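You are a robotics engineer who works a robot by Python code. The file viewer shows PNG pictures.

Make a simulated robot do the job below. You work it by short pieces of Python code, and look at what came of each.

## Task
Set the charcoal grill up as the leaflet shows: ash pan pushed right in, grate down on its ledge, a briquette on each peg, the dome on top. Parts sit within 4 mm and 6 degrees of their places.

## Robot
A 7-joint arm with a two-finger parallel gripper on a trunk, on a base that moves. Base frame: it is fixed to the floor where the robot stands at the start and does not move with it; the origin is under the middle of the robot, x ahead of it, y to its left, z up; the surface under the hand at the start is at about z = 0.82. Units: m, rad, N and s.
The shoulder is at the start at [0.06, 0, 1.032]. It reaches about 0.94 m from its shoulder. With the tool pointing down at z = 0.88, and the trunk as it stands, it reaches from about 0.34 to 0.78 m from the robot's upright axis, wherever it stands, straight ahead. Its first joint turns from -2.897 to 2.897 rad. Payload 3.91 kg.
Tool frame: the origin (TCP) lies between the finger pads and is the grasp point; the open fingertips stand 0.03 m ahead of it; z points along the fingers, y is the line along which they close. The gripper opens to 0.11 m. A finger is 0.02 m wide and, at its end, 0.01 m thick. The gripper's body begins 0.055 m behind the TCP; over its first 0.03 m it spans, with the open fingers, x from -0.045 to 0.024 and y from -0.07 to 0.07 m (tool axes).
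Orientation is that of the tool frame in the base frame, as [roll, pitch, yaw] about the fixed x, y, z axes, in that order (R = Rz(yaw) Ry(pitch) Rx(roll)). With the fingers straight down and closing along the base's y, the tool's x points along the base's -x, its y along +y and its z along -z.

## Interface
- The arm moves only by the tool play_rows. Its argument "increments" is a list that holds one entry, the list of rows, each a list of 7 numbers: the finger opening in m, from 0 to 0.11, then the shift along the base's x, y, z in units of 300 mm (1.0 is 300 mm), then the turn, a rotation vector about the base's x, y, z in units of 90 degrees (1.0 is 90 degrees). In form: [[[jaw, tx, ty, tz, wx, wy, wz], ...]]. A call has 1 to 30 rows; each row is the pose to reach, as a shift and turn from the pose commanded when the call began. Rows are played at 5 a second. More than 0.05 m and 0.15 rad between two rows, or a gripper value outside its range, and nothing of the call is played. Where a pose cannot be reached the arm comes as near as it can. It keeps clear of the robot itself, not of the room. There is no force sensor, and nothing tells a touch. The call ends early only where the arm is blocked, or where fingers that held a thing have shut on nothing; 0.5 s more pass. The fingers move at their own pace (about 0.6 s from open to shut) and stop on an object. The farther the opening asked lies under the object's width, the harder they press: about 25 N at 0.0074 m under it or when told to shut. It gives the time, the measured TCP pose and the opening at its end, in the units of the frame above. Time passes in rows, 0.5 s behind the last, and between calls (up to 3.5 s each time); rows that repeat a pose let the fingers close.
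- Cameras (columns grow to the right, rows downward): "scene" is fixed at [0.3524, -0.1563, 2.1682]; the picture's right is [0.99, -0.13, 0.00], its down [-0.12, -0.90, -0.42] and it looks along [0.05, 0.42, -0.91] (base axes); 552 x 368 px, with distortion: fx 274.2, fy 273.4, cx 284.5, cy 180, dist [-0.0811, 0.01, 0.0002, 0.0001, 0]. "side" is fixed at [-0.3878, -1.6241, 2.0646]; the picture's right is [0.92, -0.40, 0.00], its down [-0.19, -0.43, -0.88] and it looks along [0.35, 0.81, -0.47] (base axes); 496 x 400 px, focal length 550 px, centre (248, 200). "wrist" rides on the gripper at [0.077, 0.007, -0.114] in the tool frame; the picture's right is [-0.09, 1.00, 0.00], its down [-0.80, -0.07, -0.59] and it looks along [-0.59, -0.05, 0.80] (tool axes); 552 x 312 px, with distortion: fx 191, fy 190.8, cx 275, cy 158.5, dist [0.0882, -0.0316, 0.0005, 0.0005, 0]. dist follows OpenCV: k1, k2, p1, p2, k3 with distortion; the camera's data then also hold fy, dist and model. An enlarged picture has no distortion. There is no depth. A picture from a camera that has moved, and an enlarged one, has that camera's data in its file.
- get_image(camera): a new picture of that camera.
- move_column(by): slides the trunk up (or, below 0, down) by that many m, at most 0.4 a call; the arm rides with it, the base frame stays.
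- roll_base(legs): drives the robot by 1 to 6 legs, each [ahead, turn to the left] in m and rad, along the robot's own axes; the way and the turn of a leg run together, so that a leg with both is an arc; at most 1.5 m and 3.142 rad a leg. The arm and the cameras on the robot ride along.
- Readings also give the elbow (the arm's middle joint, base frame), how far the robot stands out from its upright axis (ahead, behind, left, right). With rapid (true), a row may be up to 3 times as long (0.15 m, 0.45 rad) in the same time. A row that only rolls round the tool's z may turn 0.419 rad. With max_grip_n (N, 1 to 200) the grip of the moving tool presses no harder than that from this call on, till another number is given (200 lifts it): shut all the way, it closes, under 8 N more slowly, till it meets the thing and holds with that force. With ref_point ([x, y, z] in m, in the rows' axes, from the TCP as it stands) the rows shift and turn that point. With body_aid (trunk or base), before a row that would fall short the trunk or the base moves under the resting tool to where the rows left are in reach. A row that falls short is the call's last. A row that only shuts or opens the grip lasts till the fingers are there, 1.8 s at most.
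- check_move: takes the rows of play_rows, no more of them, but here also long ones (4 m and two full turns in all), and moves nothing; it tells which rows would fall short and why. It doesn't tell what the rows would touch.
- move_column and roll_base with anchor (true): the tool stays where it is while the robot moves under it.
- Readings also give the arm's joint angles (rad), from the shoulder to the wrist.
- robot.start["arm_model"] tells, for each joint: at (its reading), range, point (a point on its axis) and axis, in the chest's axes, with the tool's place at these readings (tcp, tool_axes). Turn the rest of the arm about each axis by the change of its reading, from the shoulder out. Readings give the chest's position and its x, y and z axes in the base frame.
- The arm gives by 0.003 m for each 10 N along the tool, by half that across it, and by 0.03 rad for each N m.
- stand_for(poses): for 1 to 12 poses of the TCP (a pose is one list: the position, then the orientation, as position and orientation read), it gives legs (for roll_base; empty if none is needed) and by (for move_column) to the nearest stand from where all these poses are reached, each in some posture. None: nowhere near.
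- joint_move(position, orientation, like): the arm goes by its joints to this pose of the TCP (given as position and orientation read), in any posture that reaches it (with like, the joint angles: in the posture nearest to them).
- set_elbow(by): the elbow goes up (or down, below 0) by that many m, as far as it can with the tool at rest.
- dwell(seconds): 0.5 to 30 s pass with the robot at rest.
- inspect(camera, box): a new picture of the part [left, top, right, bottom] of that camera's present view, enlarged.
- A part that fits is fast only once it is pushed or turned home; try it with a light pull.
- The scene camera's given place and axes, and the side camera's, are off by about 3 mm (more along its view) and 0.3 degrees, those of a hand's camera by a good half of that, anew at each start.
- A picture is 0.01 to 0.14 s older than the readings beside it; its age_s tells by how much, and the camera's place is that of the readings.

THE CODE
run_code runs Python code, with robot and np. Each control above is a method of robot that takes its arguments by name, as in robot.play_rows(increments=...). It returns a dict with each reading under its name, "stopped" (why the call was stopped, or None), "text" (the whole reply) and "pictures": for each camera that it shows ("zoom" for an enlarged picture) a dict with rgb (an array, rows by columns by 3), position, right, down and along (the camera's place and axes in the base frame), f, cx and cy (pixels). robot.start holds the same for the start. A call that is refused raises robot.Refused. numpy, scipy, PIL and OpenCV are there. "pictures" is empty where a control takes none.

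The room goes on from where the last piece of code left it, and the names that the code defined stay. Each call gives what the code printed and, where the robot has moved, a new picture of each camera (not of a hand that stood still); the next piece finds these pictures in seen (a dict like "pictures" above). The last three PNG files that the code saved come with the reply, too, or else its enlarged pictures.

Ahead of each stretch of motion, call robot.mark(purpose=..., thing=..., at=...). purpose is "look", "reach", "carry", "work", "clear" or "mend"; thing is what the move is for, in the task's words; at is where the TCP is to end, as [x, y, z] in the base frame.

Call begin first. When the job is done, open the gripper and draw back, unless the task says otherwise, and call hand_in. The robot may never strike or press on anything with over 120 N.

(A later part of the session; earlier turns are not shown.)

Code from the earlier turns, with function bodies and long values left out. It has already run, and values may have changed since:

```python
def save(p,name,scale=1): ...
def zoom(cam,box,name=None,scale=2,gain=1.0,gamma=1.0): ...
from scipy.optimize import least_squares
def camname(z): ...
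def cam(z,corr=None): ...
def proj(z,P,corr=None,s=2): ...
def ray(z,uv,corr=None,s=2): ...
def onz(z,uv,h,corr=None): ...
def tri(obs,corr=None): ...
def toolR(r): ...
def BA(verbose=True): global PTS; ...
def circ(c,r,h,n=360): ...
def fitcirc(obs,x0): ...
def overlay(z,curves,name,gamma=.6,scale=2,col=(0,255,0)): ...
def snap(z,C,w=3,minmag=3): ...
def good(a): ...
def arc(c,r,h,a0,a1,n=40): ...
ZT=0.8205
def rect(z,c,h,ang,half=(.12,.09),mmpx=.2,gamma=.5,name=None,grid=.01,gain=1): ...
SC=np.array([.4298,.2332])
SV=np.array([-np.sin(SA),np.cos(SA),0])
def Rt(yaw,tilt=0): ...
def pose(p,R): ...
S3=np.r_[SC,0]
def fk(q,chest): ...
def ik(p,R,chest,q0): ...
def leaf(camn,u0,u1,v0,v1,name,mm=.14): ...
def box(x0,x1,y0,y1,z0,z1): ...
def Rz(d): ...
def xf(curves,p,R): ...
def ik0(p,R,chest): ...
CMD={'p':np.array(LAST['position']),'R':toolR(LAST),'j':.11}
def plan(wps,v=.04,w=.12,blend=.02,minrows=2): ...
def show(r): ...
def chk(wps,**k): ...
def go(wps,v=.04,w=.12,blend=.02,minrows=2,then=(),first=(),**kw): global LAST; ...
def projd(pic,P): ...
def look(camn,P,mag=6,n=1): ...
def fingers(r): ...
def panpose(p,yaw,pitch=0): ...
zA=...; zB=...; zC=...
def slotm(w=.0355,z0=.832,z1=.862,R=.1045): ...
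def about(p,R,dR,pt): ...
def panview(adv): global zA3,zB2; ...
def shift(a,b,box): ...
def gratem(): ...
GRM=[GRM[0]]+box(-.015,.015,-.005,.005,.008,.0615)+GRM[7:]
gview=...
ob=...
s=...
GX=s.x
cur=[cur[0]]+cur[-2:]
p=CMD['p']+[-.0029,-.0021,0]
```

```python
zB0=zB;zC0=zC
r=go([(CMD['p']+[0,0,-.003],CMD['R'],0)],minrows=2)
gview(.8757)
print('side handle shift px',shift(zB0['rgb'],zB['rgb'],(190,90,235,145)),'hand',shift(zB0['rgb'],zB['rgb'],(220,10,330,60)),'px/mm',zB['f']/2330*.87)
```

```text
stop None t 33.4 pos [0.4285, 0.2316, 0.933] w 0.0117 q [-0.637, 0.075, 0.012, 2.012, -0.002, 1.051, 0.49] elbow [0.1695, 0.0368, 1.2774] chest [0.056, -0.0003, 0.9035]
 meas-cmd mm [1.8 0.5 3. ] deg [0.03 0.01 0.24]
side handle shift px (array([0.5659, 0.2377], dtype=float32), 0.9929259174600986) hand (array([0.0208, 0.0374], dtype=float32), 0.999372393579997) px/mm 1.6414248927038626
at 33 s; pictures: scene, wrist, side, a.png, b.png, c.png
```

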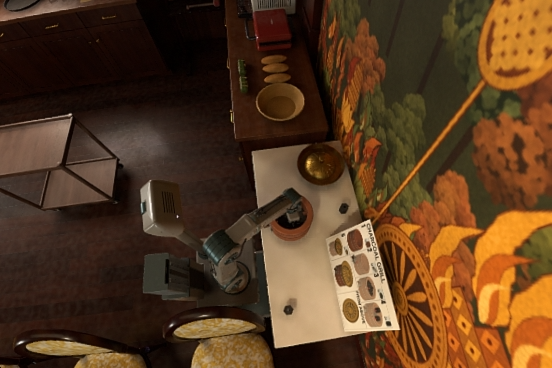

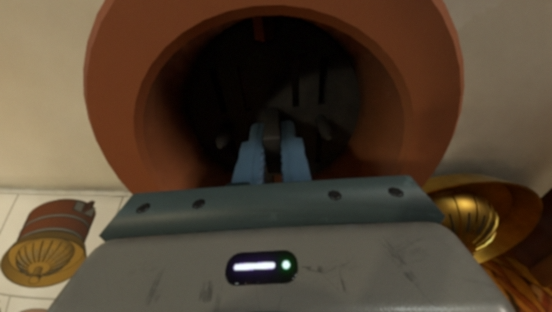

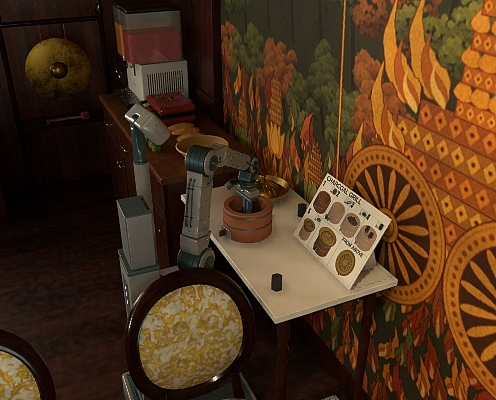

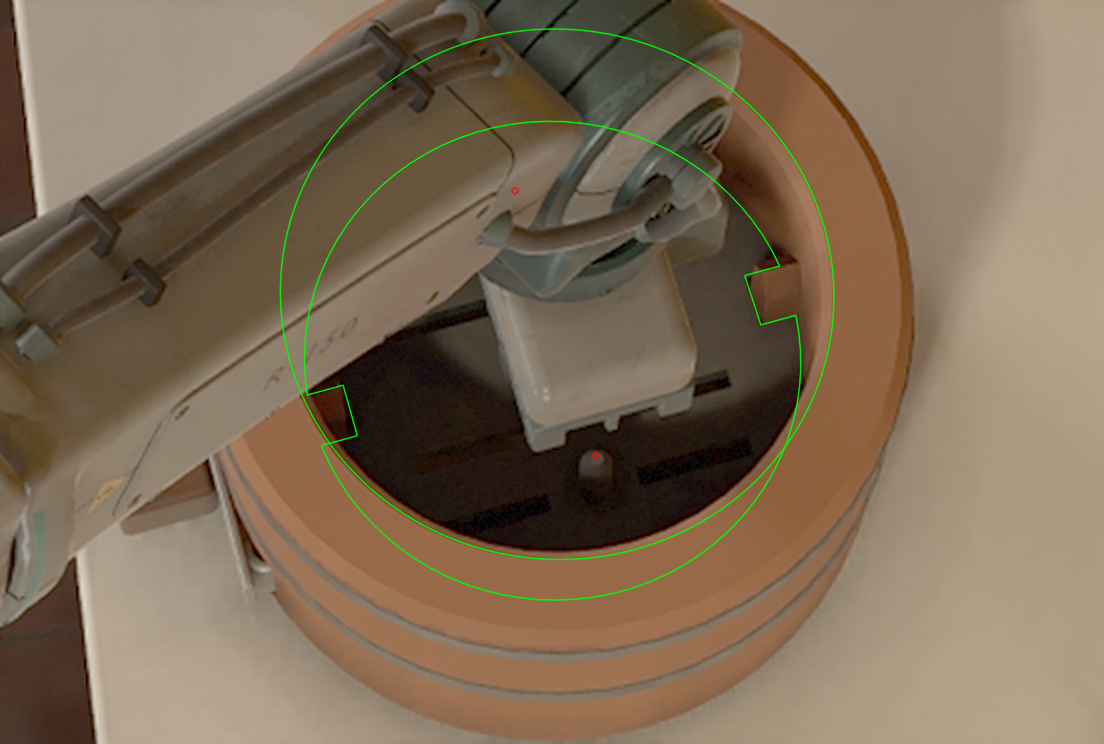

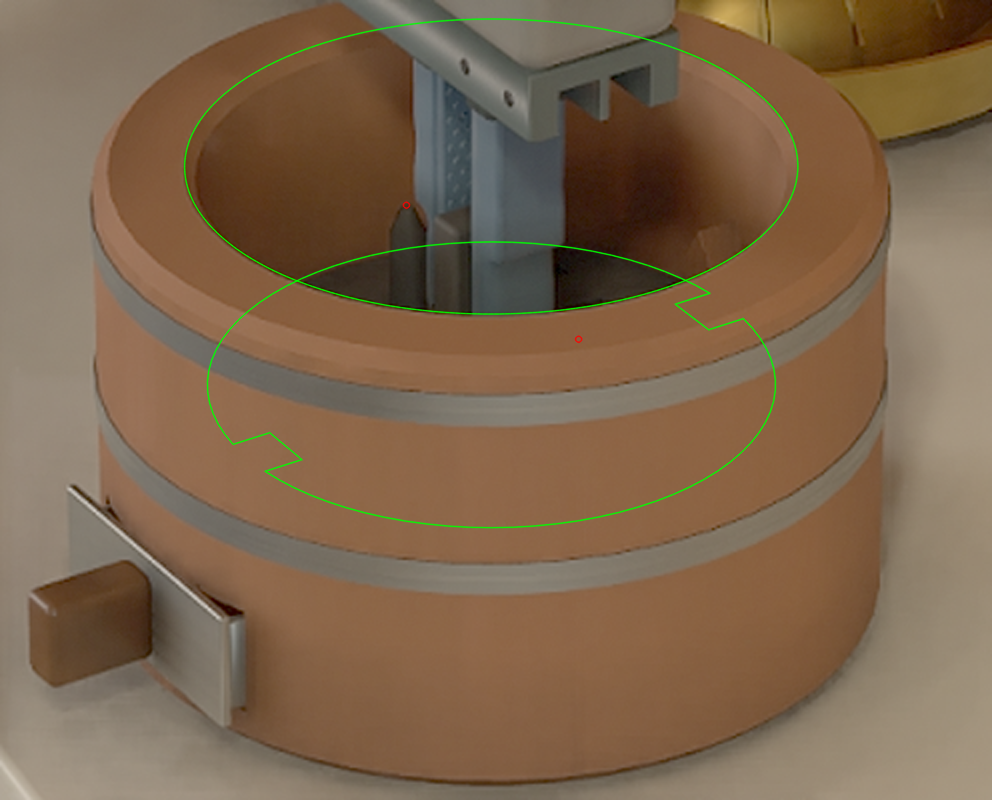

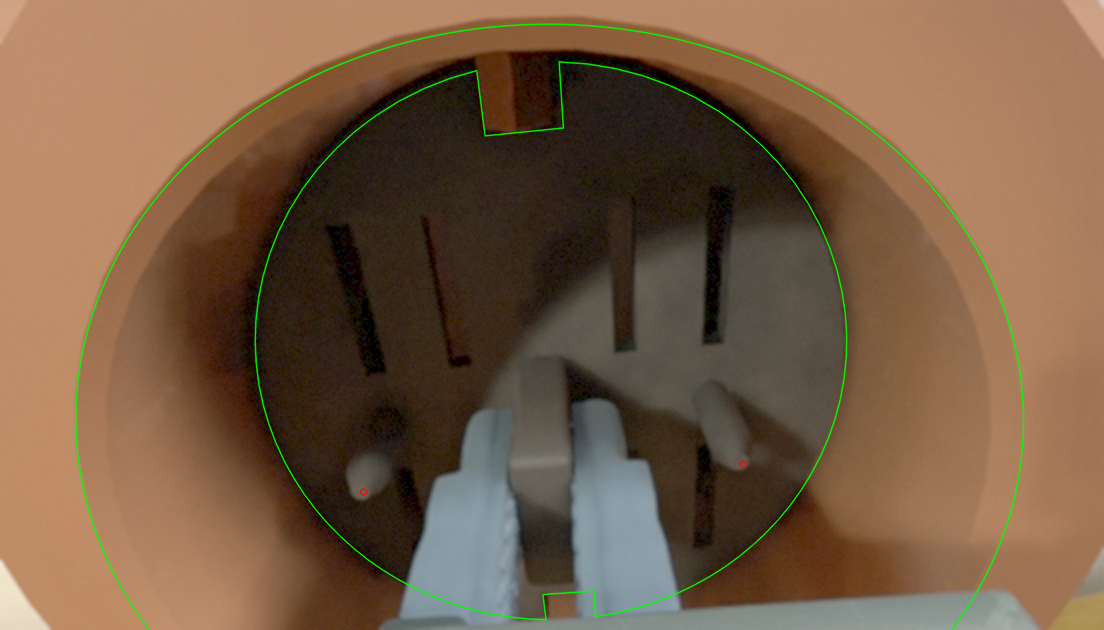

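```python
B1=np.array([.364,-.1798]);B2=np.array([.7064,.2544])
CMD['p']=CMD['p']+[.0012,.0003,0]
p=CMD['p'].copy();R=CMD['R'].copy()
W=[(p+[0,0,.05],R,.034),(p+[0,-.01,.09],R,.04),([.39,.0,1.015],Rt(4),.062),([B1[0],B1[1]+.01,.96],Rt(1),.062),([B1[0],B1[1],.918],Rt(1),.062)]
Y=plan(W,blend=.012);t=robot.check_move(increments=[Y.tolist()])['text'];print(len(Y),t);print(Y[:5,1:4]*.3+p)
def brm():
    h=circ([0,0],.0223,0,7);t=h+[0,0,.0516]
    return [h,t,circ([0,0],.0061,.0516,24)]+[np.array([a,b]) for a,b in zip(h[:6],t[:6])]
BRM=brm()
if 'every row' in t:
    robot.mark(purpose='clear',thing='grate',at=(p+[0,0,.09]).tolist())
    robot.play_rows(increments=[[[.032,0,0,0,0,0,0]]]);CMD['j']=.032
    robot.mark(purpose='reach',thing='briquette',at=[B1[0],B1[1],.876])
    r=go(W,blend=.012)
    cur=xf(GRM,np.r_[SC,.874],Rz(8.5))
    zG=look('scene',np.r_[SC,.9],11,5);overlay(zG,[cur[0]]+cur[-4:],'a.png',gamma=.45)
    zGs=look('side',np.r_[SC,.92],11,3)
    cur=xf(BRM,np.r_[B1,ZT],Rz(1))+fingers(r)
    overlay(look('side',np.r_[B1,.88],12),cur,'b.png');overlay(look('wrist',np.r_[B1,.86],3),cur,'c.png')
```

```text
16 every row is in reach
[[0.4279 0.2314 0.9452]
 [0.4279 0.2307 0.9757]
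 [0.4275 0.2209 1.0121]
 [0.4217 0.1854 1.0192]
 [0.4153 0.1479 1.0183]]
stop None t 37.7 pos [0.362, -0.1788, 0.9184] w 0.062 q [-0.325, -0.195, -0.846, 2.278, -0.173, 1.004, -0.443] elbow [0.0791, -0.0456, 1.28] chest [0.0561, -0.0003, 0.9036]
 meas-cmd mm [-2.   1.   0.4] deg [0.09 0.06 0.07]
at 38 s; pictures: scene, wrist, side, a.png, b.png, c.png
```

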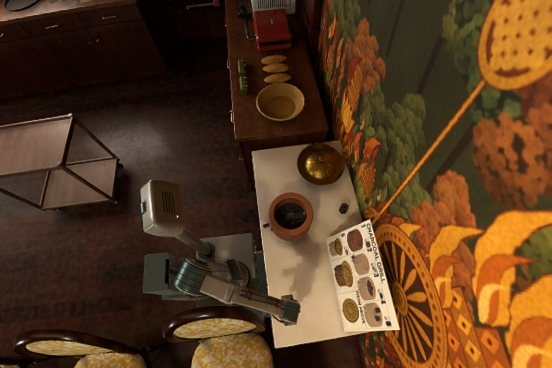

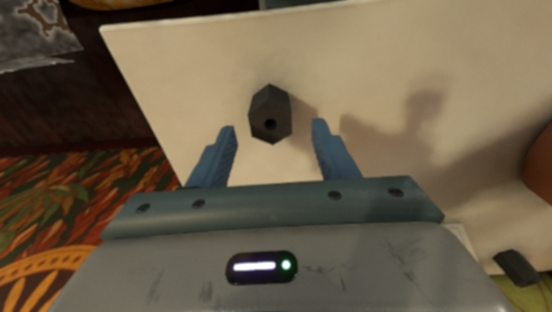

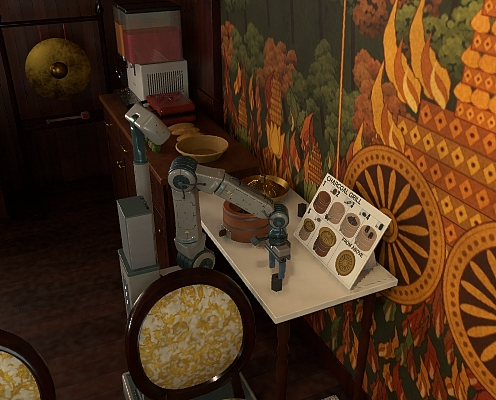

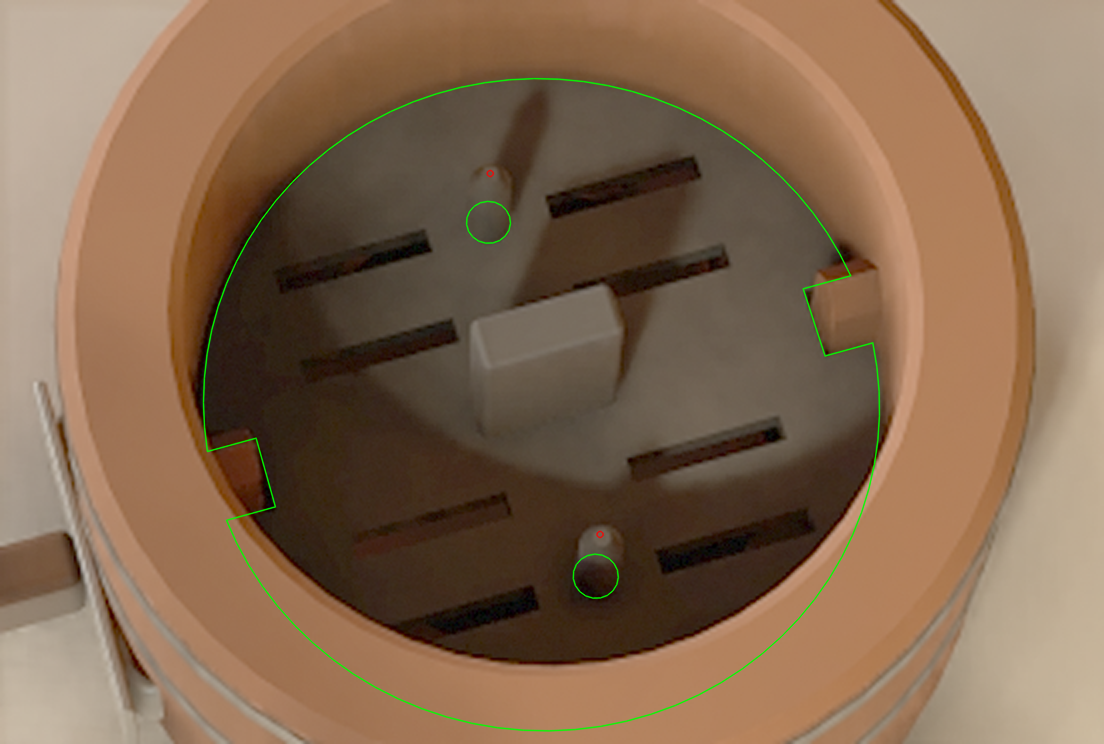

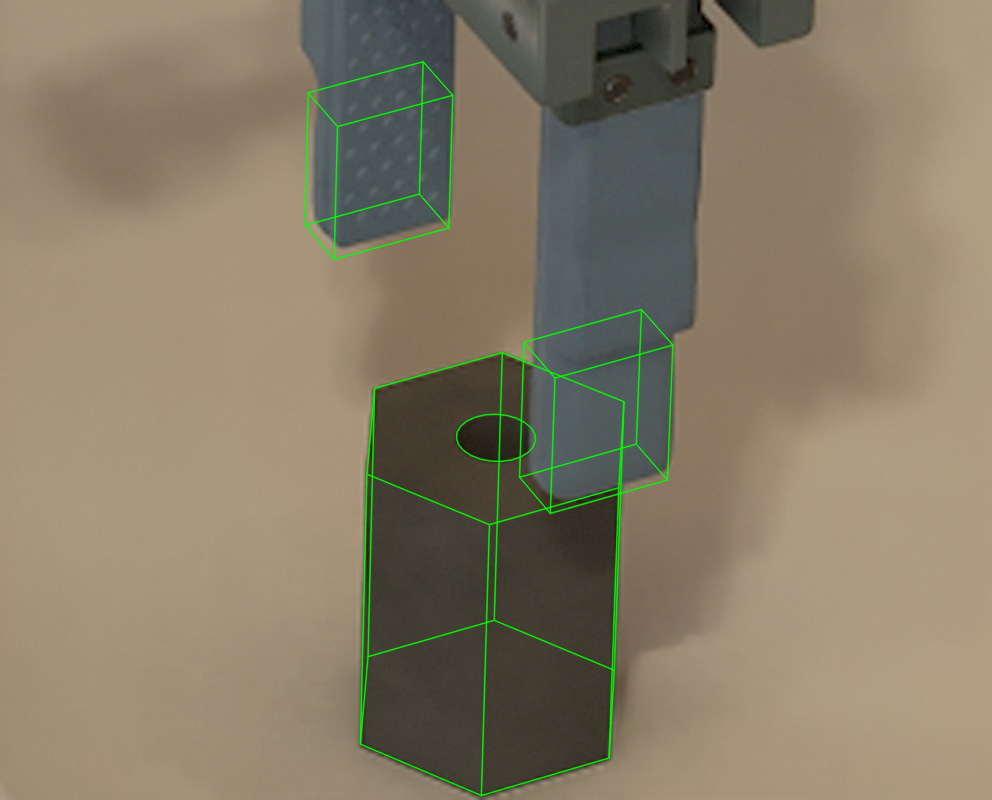

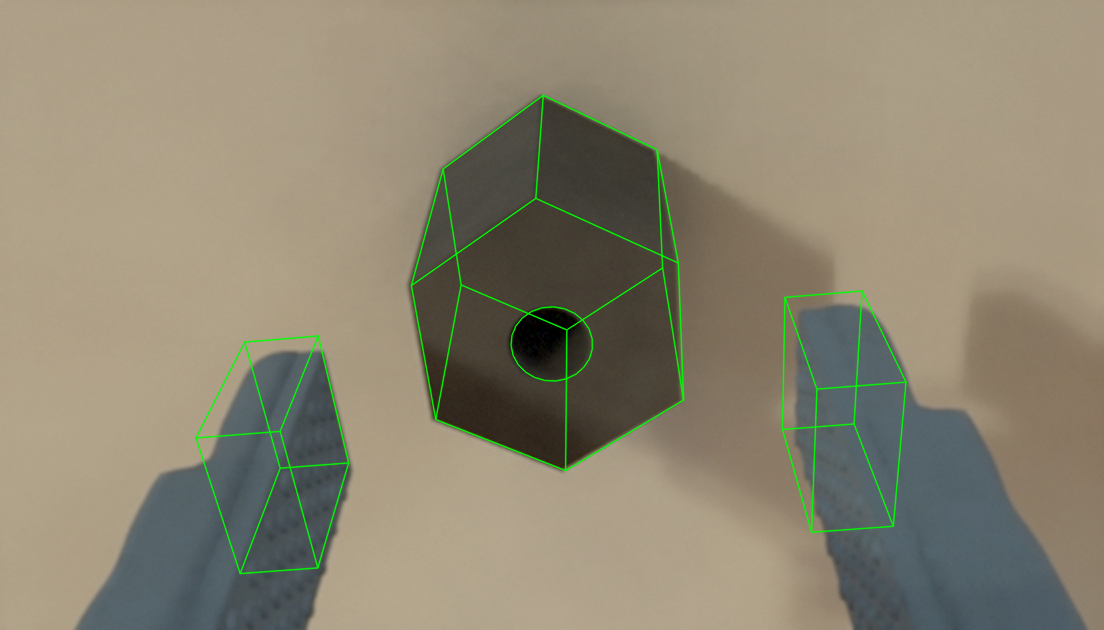

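```python
CMD['p']=np.array([.363,-.178,.919])
r=go([([B1[0],B1[1],.9],Rt(1),.062),([B1[0],B1[1],.875],Rt(1),.056)],v=.022,blend=.005,then=[0,0],max_grip_n=18)
cur=xf(BRM,np.r_[B1,ZT],Rz(1))+fingers(r)
overlay(look('side',np.r_[B1,.86],12),cur,'b.png');zb1=zoom('wrist',[183,85,367,189]);overlay(zb1,cur,'c.png');
```

```text
stop None t 39.9 pos [0.3656, -0.1824, 0.8736] w 0.0387 q [-0.33, -0.072, -0.92, 2.342, -0.077, 0.846, -0.562] elbow [0.1208, -0.0332, 1.2798] chest [0.0561, -0.0003, 0.9036]
 meas-cmd mm [ 1.6 -2.6 -1.4] deg [0.09 0.06 0.07]
at 40 s; pictures: scene, wrist, side, b.png, c.png
```

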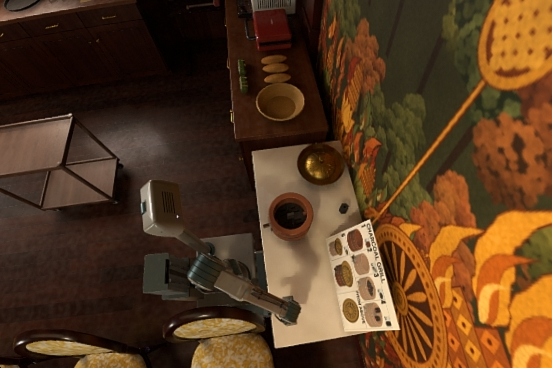

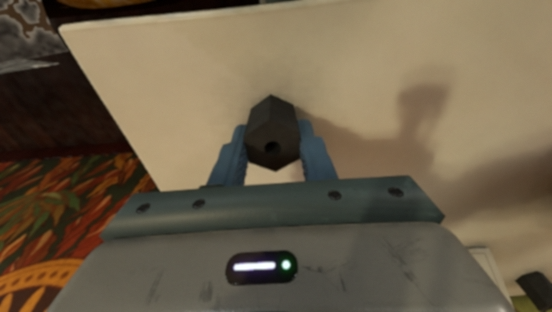

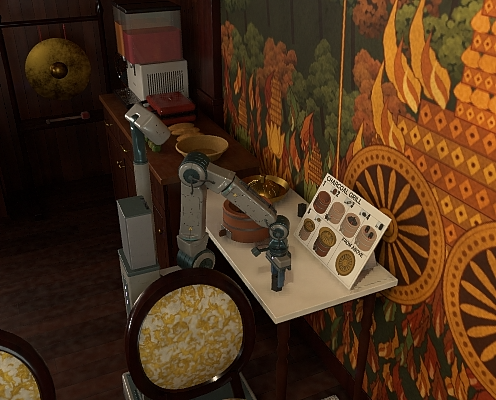

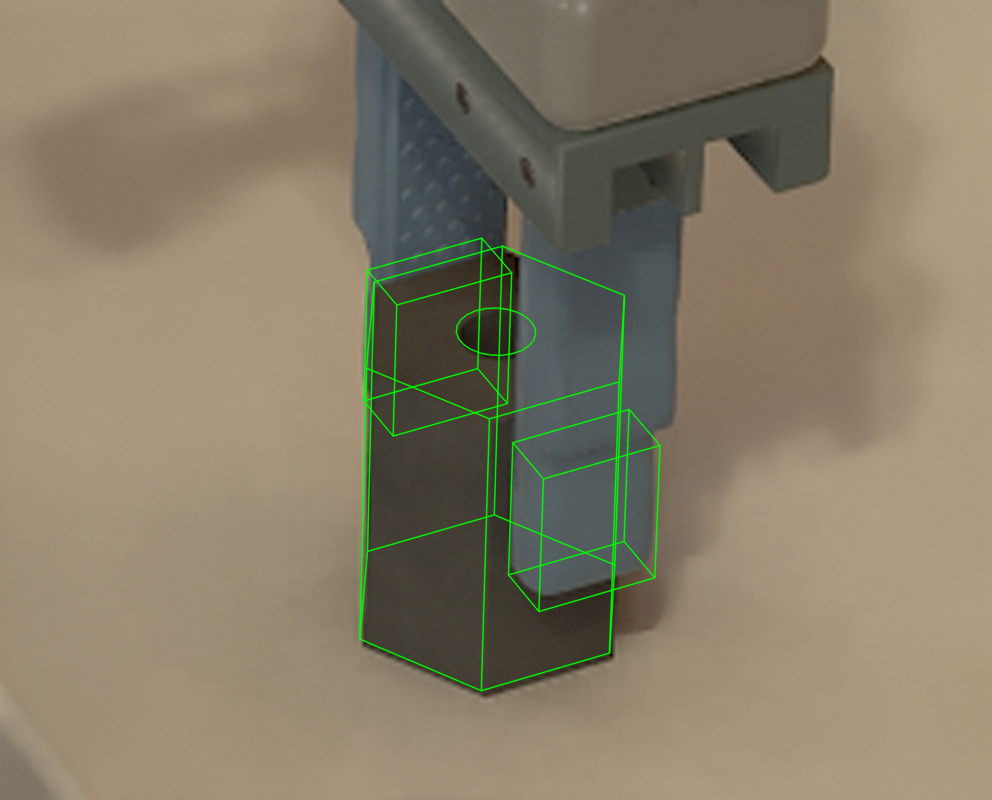

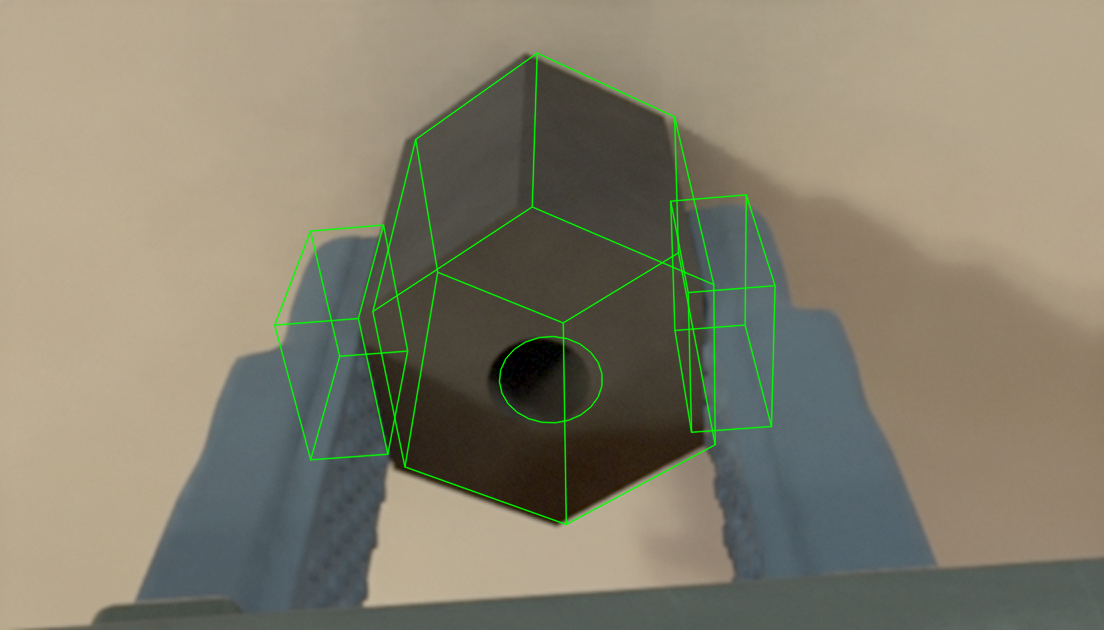

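```python
CMD['p']=np.array([.3645,-.1808,.875])
PEG1=(S3-.0427*SV)[:2]+[.0002,0];PEG2=(S3+.0427*SV)[:2]+[.0002,0]
W=[([.365,-.175,.92],Rt(3),0),([.405,.0,1.035],Rt(40),0),([PEG1[0],PEG1[1],1.045],Rt(68.5),0),([PEG1[0],PEG1[1],.985],Rt(68.5),0)]
Y=plan(W,blend=.012);t=robot.check_move(increments=[Y.tolist()])['text'];print(len(Y),t);print(Y[-7:,1:4]*.3+CMD['p'])
def bview(peg,h):
    global zA,zB,zC
    cur=xf(BRM,np.r_[peg,h],Rz(8.5))+[circ(SC,.0806,.9502)]+[np.r_[q,.9165] for q in (PEG1,PEG2)]
    c=np.r_[peg,h+.025]
    zA=look('scene',c,11,3);zB=look('side',c,11,3);zC=zoom('wrist',[130,20,420,184])
    overlay(zA,cur,'a.png',gamma=.45);overlay(zB,cur,'b.png',gamma=.45);overlay(zC,cur,'c.png',gamma=.45)
if 'every row' in t:
    robot.mark(purpose='carry',thing='briquette',at=[PEG1[0],PEG1[1],.9365])
    r=go(W,blend=.012)
    bview(PEG1,.9305)
```

```text
15 every row is in reach
[[0.4151 0.0614 1.0382]
 [0.4214 0.0998 1.0402]
 [0.4276 0.1381 1.0422]
 [0.4339 0.1765 1.0435]
 [0.4363 0.1909 1.0184]
 [0.4363 0.191  0.9961]
 [0.4363 0.191  0.985 ]]
stop None t 43.3 pos [0.4364, 0.1904, 0.9861] w 0.0387 q [-0.78, -0.012, -0.232, 1.955, -0.003, 1.194, -0.651] elbow [0.1443, 0.0135, 1.2864] chest [0.0561, -0.0002, 0.903]
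 meas-cmd mm [ 0.1 -0.6  1.1] deg [ 0.13 -0.15 -0.11]
at 43 s; pictures: scene, wrist, side, a.png, b.png, c.png
```

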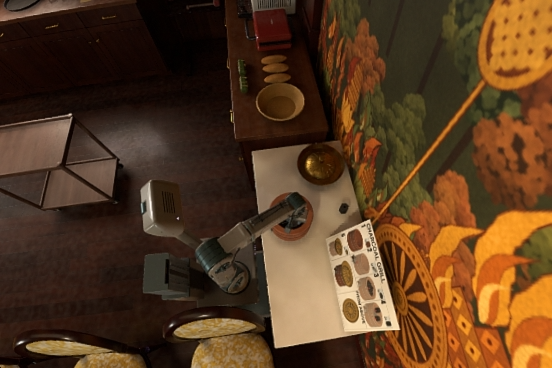

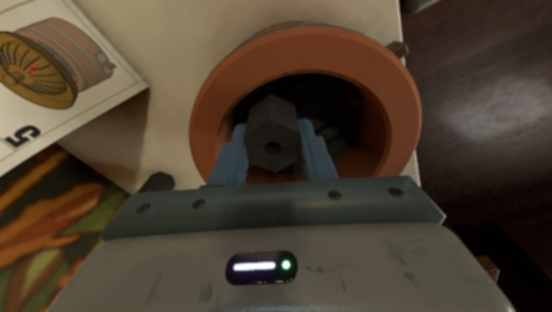

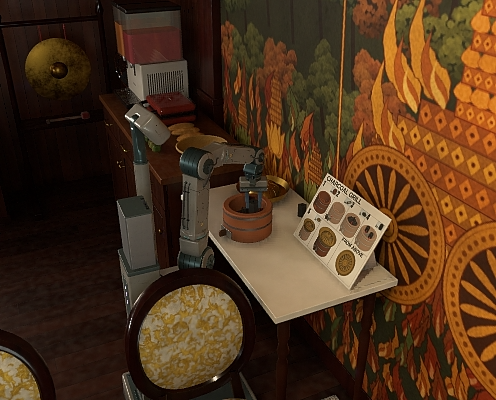

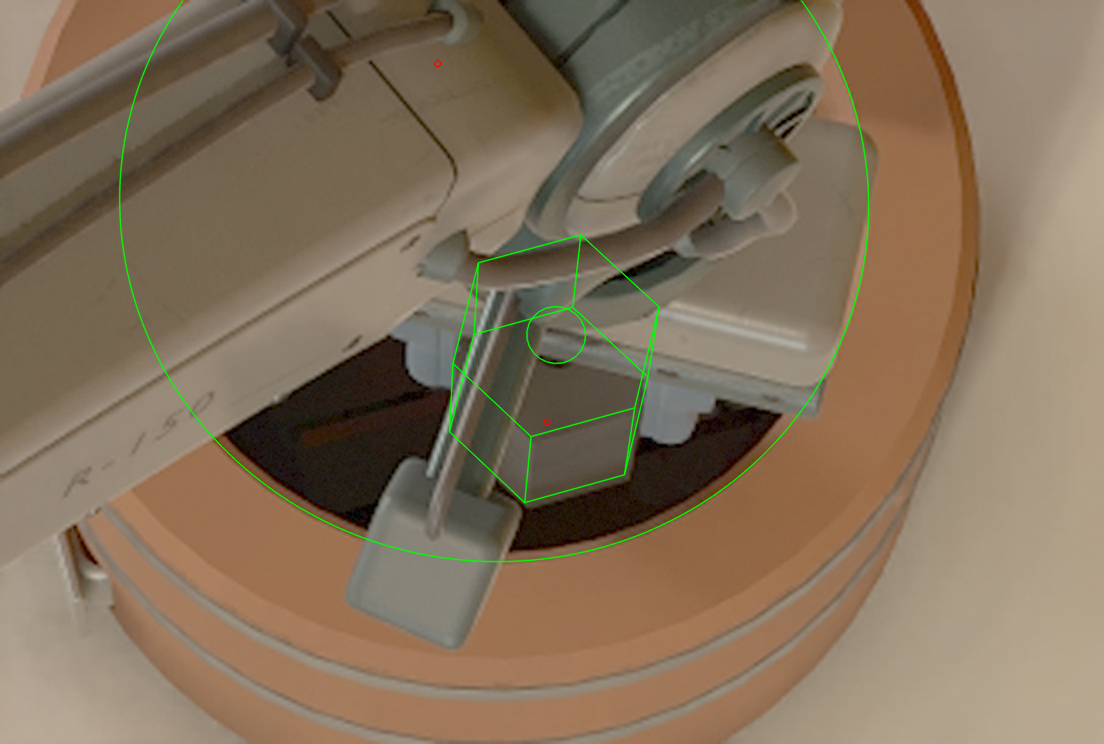

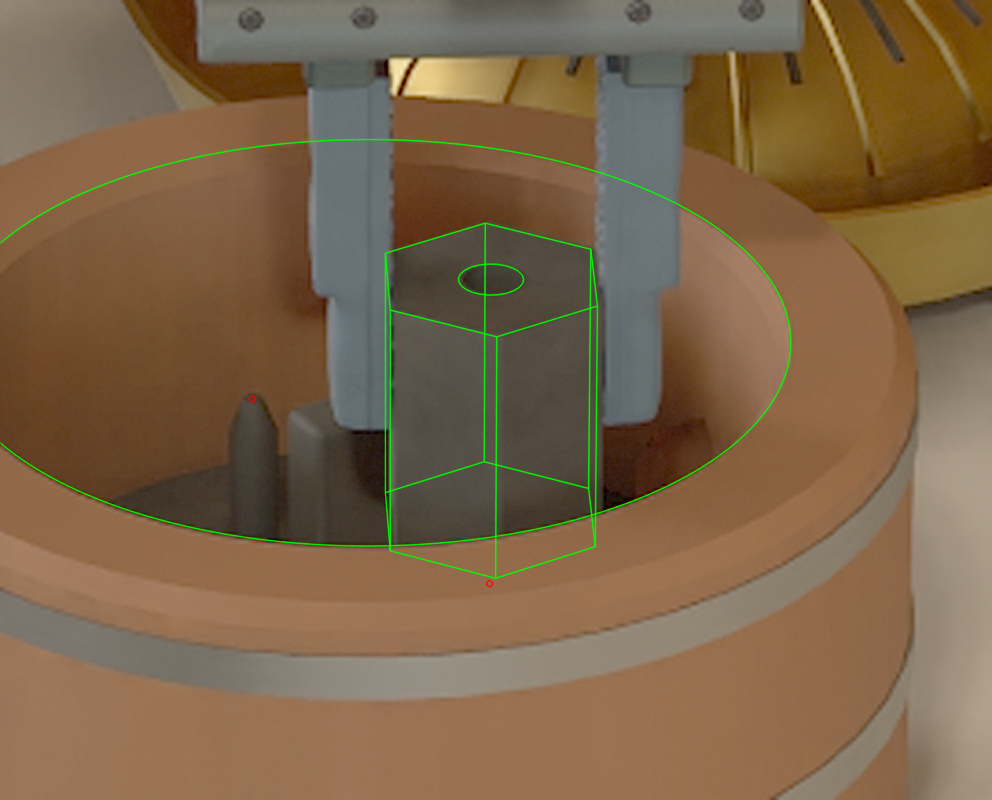

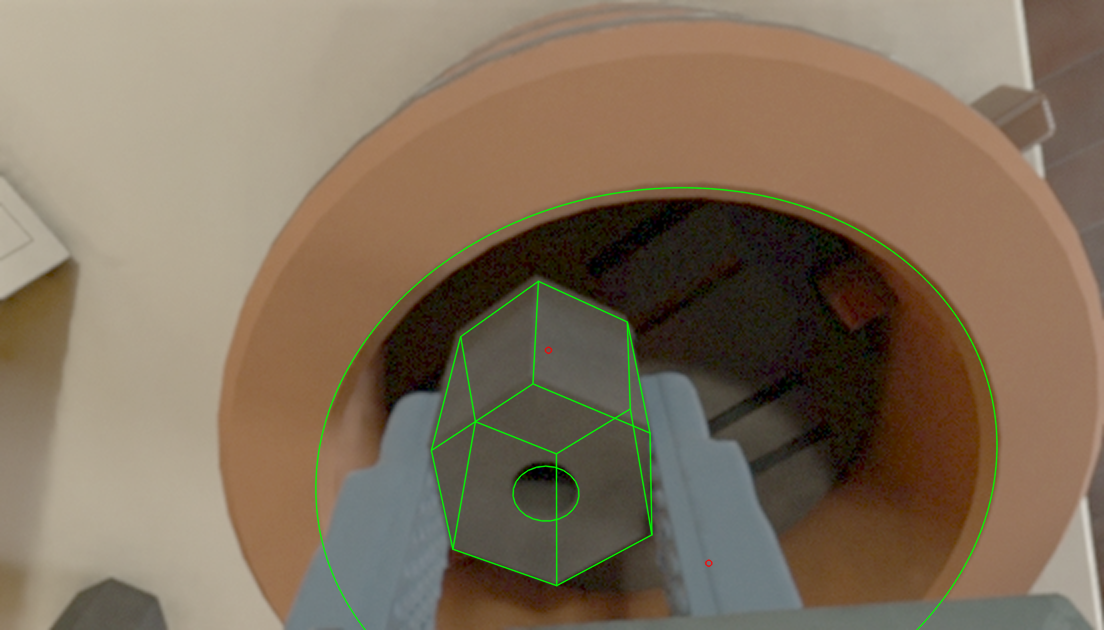

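```python
p=CMD['p']+[-.0006,.001,0]
r=go([(p+[0,0,-.005],CMD['R'],0),(p+[0,0,-.05],CMD['R'],0)],v=.01,blend=.001)
bview(PEG1,.882)
```

```text
stop None t 45.1 pos [0.4362, 0.1912, 0.9377] w 0.0387 q [-0.77, 0.031, -0.227, 2.053, 0.009, 1.056, -0.663] elbow [0.1556, 0.0301, 1.2818] chest [0.056, -0.0003, 0.9031]
 meas-cmd mm [ 0.5 -0.8  2.7] deg [ 0.13 -0.15 -0.11]
at 45 s; pictures: scene, wrist, side, a.png, b.png, c.png
```

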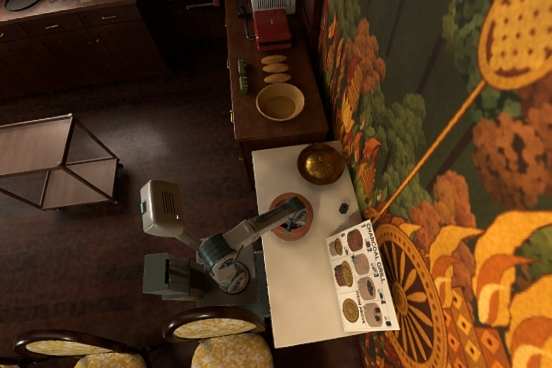

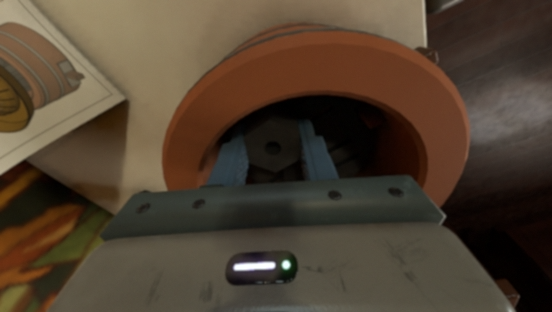

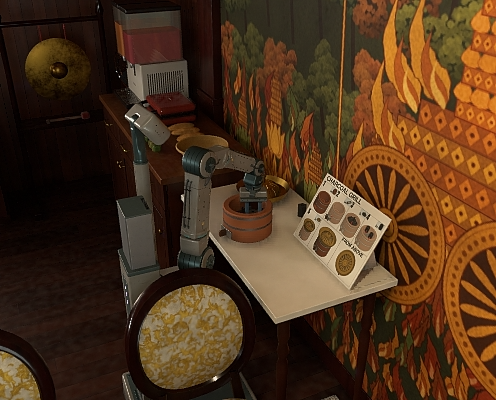

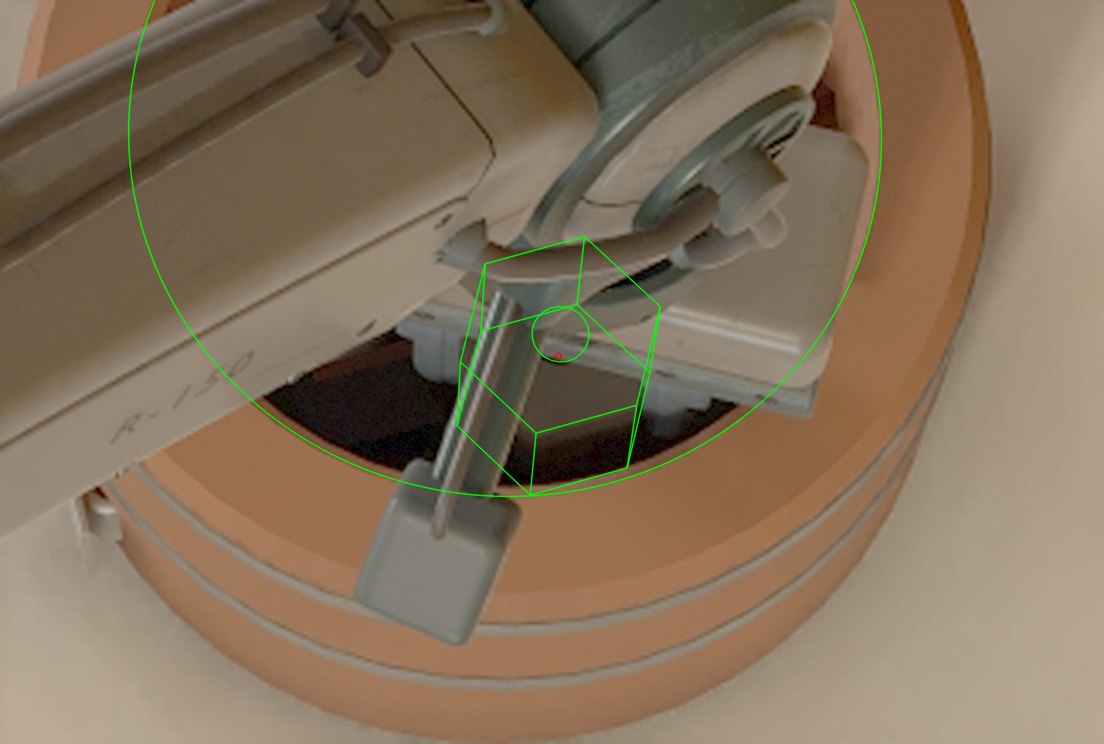

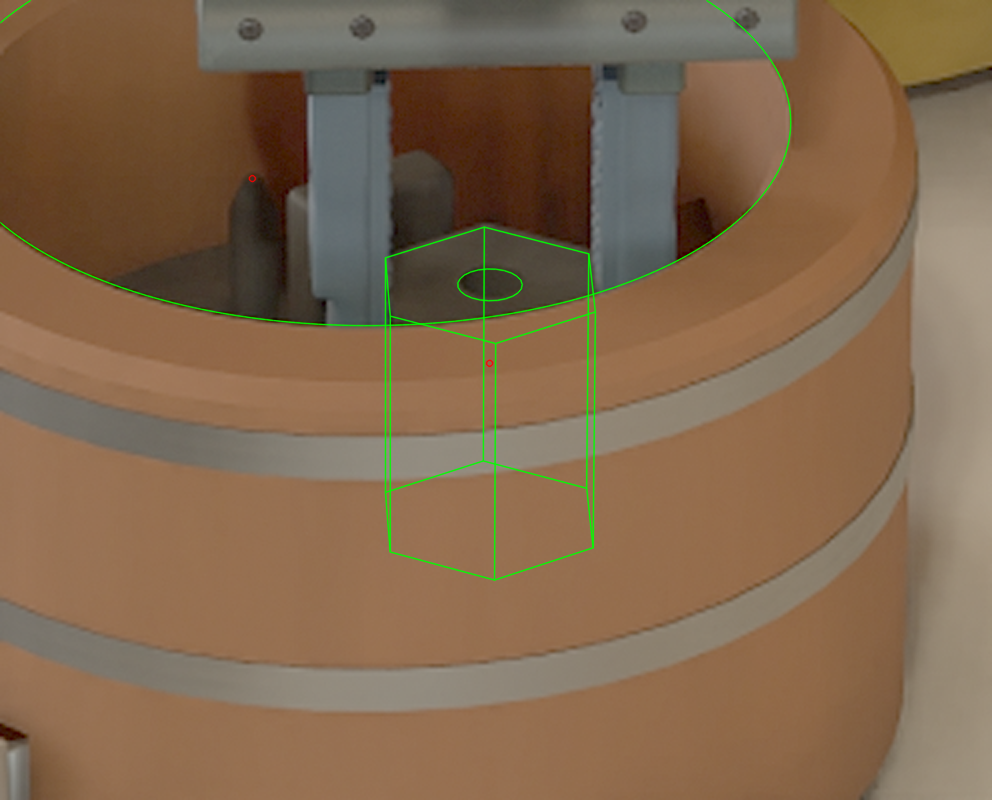

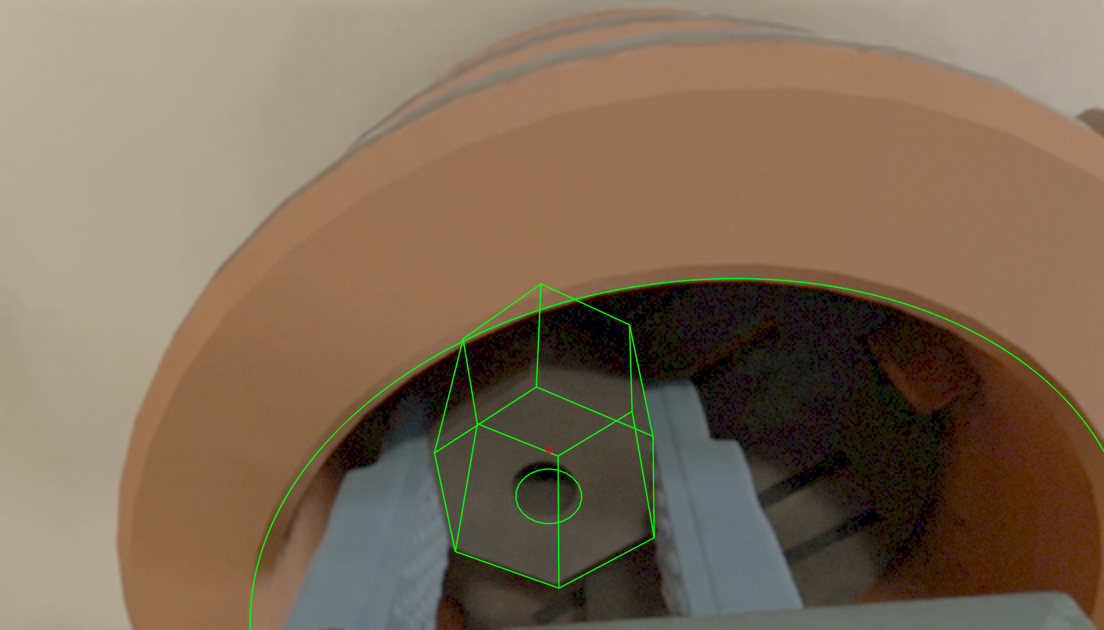

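```python
p=CMD['p'].copy();R=CMD['R'].copy()
W=[(p+[0,0,.06],R,.0455),(p+[0.004,0,.095],R,.0455),([.6,.235,1.01],Rt(63),.062),([B2[0]-.005,B2[1],.96],Rt(60),.062),([B2[0],B2[1],.918],Rt(59.9),.062)]
CMD['j']=.0455
Y=plan(W,blend=.012,v=.036);t=robot.check_move(increments=[Y.tolist()])['text'];print(len(Y),t);print(Y[:5,1:4]*.3+p)
if 'every row' in t:
    robot.mark(purpose='clear',thing='briquette',at=(p+[0,0,.09]).tolist())
    r=robot.play_rows(increments=[[[.0455,0,0,0,0,0,0]]]);print(r['gripper_width'])
    robot.mark(purpose='reach',thing='briquette',at=[B2[0],B2[1],.875])
    r=go(W,blend=.012,v=.036)
    cur=xf(BRM,np.r_[PEG1,.882],Rz(8.5))+[np.r_[q,.9165] for q in (PEG1,PEG2)]
    zG=look('scene',np.r_[SC,.9],11,3);overlay(zG,cur,'a.png',gamma=.45)
    cur=xf(BRM,np.r_[B2,ZT],Rz(0))+fingers(r)
    overlay(look('side',np.r_[B2,.88],12),cur,'b.png');overlay(look('wrist',np.r_[B2,.86],3),cur,'c.png')
```

```text
14 every row is in reach
[[0.4357 0.192  0.9487]
 [0.4357 0.192  0.9761]
 [0.4378 0.192  1.0103]
 [0.4608 0.1976 1.0272]
 [0.4937 0.2065 1.0233]]
0.0456
stop None t 49.0 pos [0.7074, 0.2539, 0.9156] w 0.0607 q [-0.548, 0.784, -0.281, 0.988, 0.204, 1.391, -0.744] elbow [0.374, 0.1392, 1.1475] chest [0.0562, -0.0002, 0.903]
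 meas-cmd mm [ 1.  -0.5 -2.4] deg [ 0.37 -0.04  0.07]
at 49 s; pictures: scene, wrist, side, a.png, b.png, c.png
```

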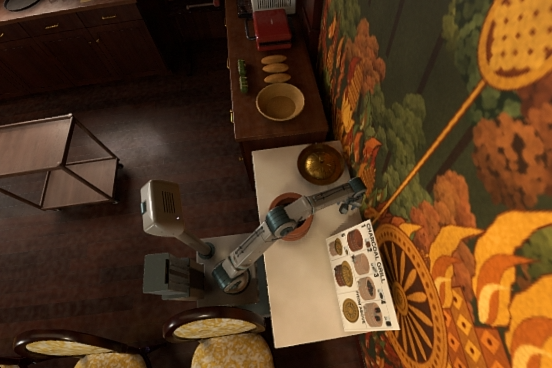

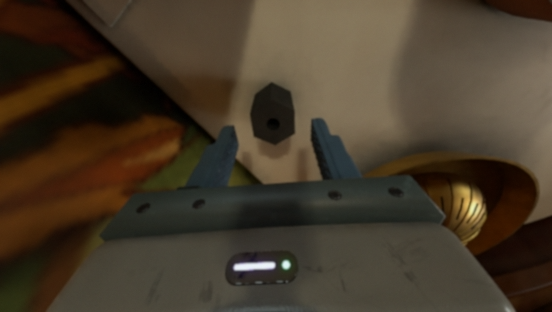

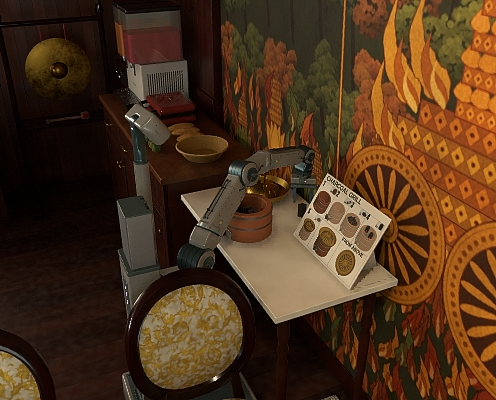

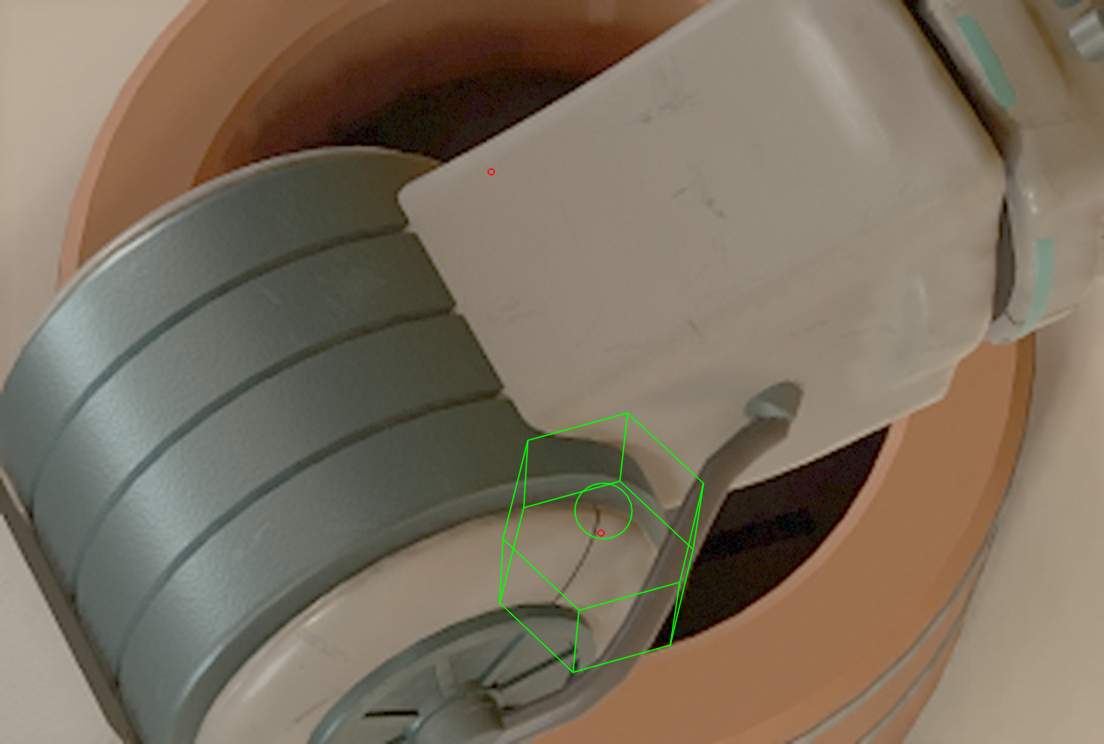

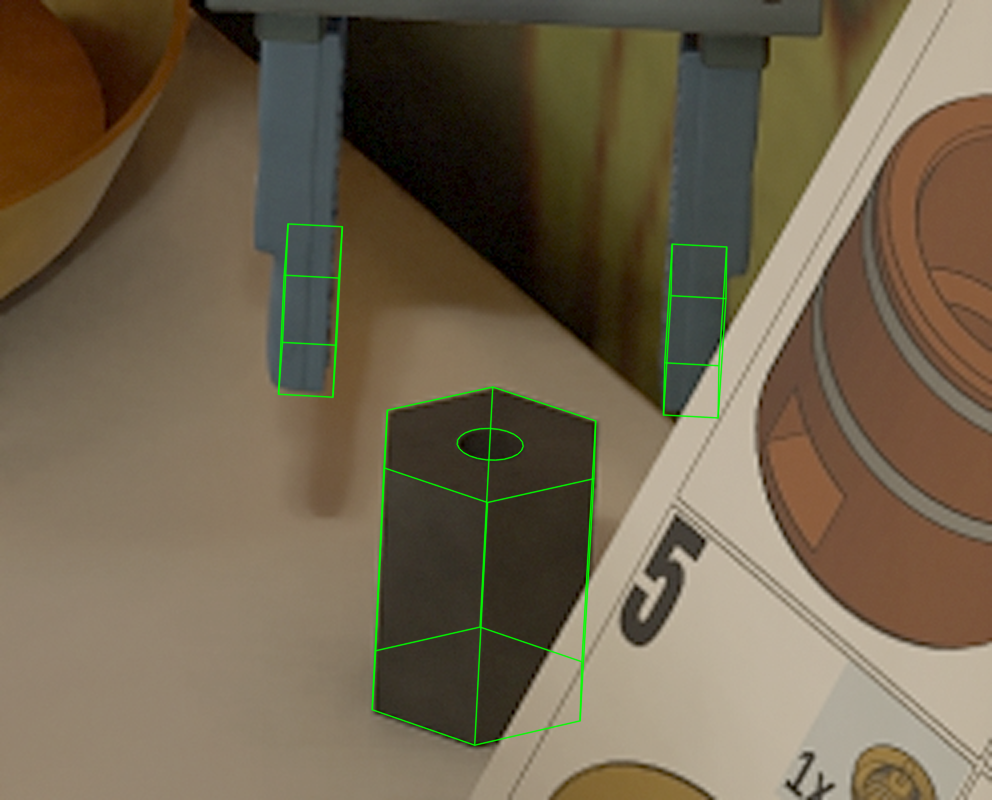

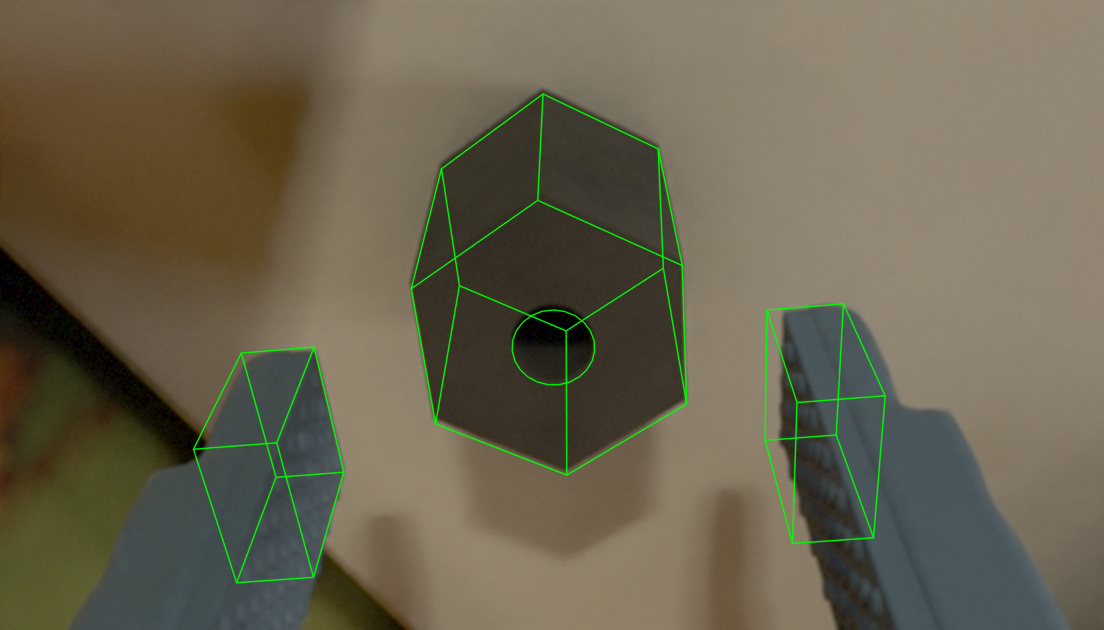

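```python
r=go([([B2[0],B2[1],.8755],Rt(59.9),.056)],v=.022,then=[0,0])
cur=xf(BRM,np.r_[B2,ZT],Rz(0))
zb2=zoom('wrist',[183,85,367,189]);overlay(zb2,cur,'c.png')
W=[([.704,.255,.92],Rt(60),0),([.62,.262,1.035],Rt(63),0),([PEG2[0],PEG2[1],1.045],Rt(68.5),0),([PEG2[0],PEG2[1],.985],Rt(68.5),0)]
Y=plan(W,blend=.012);t=robot.check_move(increments=[Y.tolist()])['text'];print(len(Y),t);print(Y[:,1:4]*.3+CMD['p'])
```

```text
stop None t 51.5 pos [0.7059, 0.2547, 0.8741] w 0.0385 q [-0.569, 0.806, -0.309, 1.07, 0.232, 1.295, -0.766] elbow [0.3753, 0.149, 1.1405] chest [0.0562, -0.0002, 0.9031]
 meas-cmd mm [-0.5  0.3 -1.4] deg [ 0.06 -0.01  0.07]
13 every row is in reach
[[0.7055 0.2546 0.8913]
 [0.7001 0.2553 0.9224]
 [0.6782 0.2571 0.9553]
 [0.6549 0.2591 0.9872]
 [0.6314 0.261  1.0191]
 [0.5975 0.2635 1.036 ]
 [0.558  0.2662 1.0382]
 [0.5185 0.2689 1.0402]
 [0.479  0.2716 1.0422]
 [0.4395 0.2743 1.0436]
 [0.4238 0.2754 1.019 ]
 [0.4237 0.2754 0.9963]
 [0.4237 0.2754 0.985 ]]
at 52 s; pictures: scene, wrist, side, c.png
```

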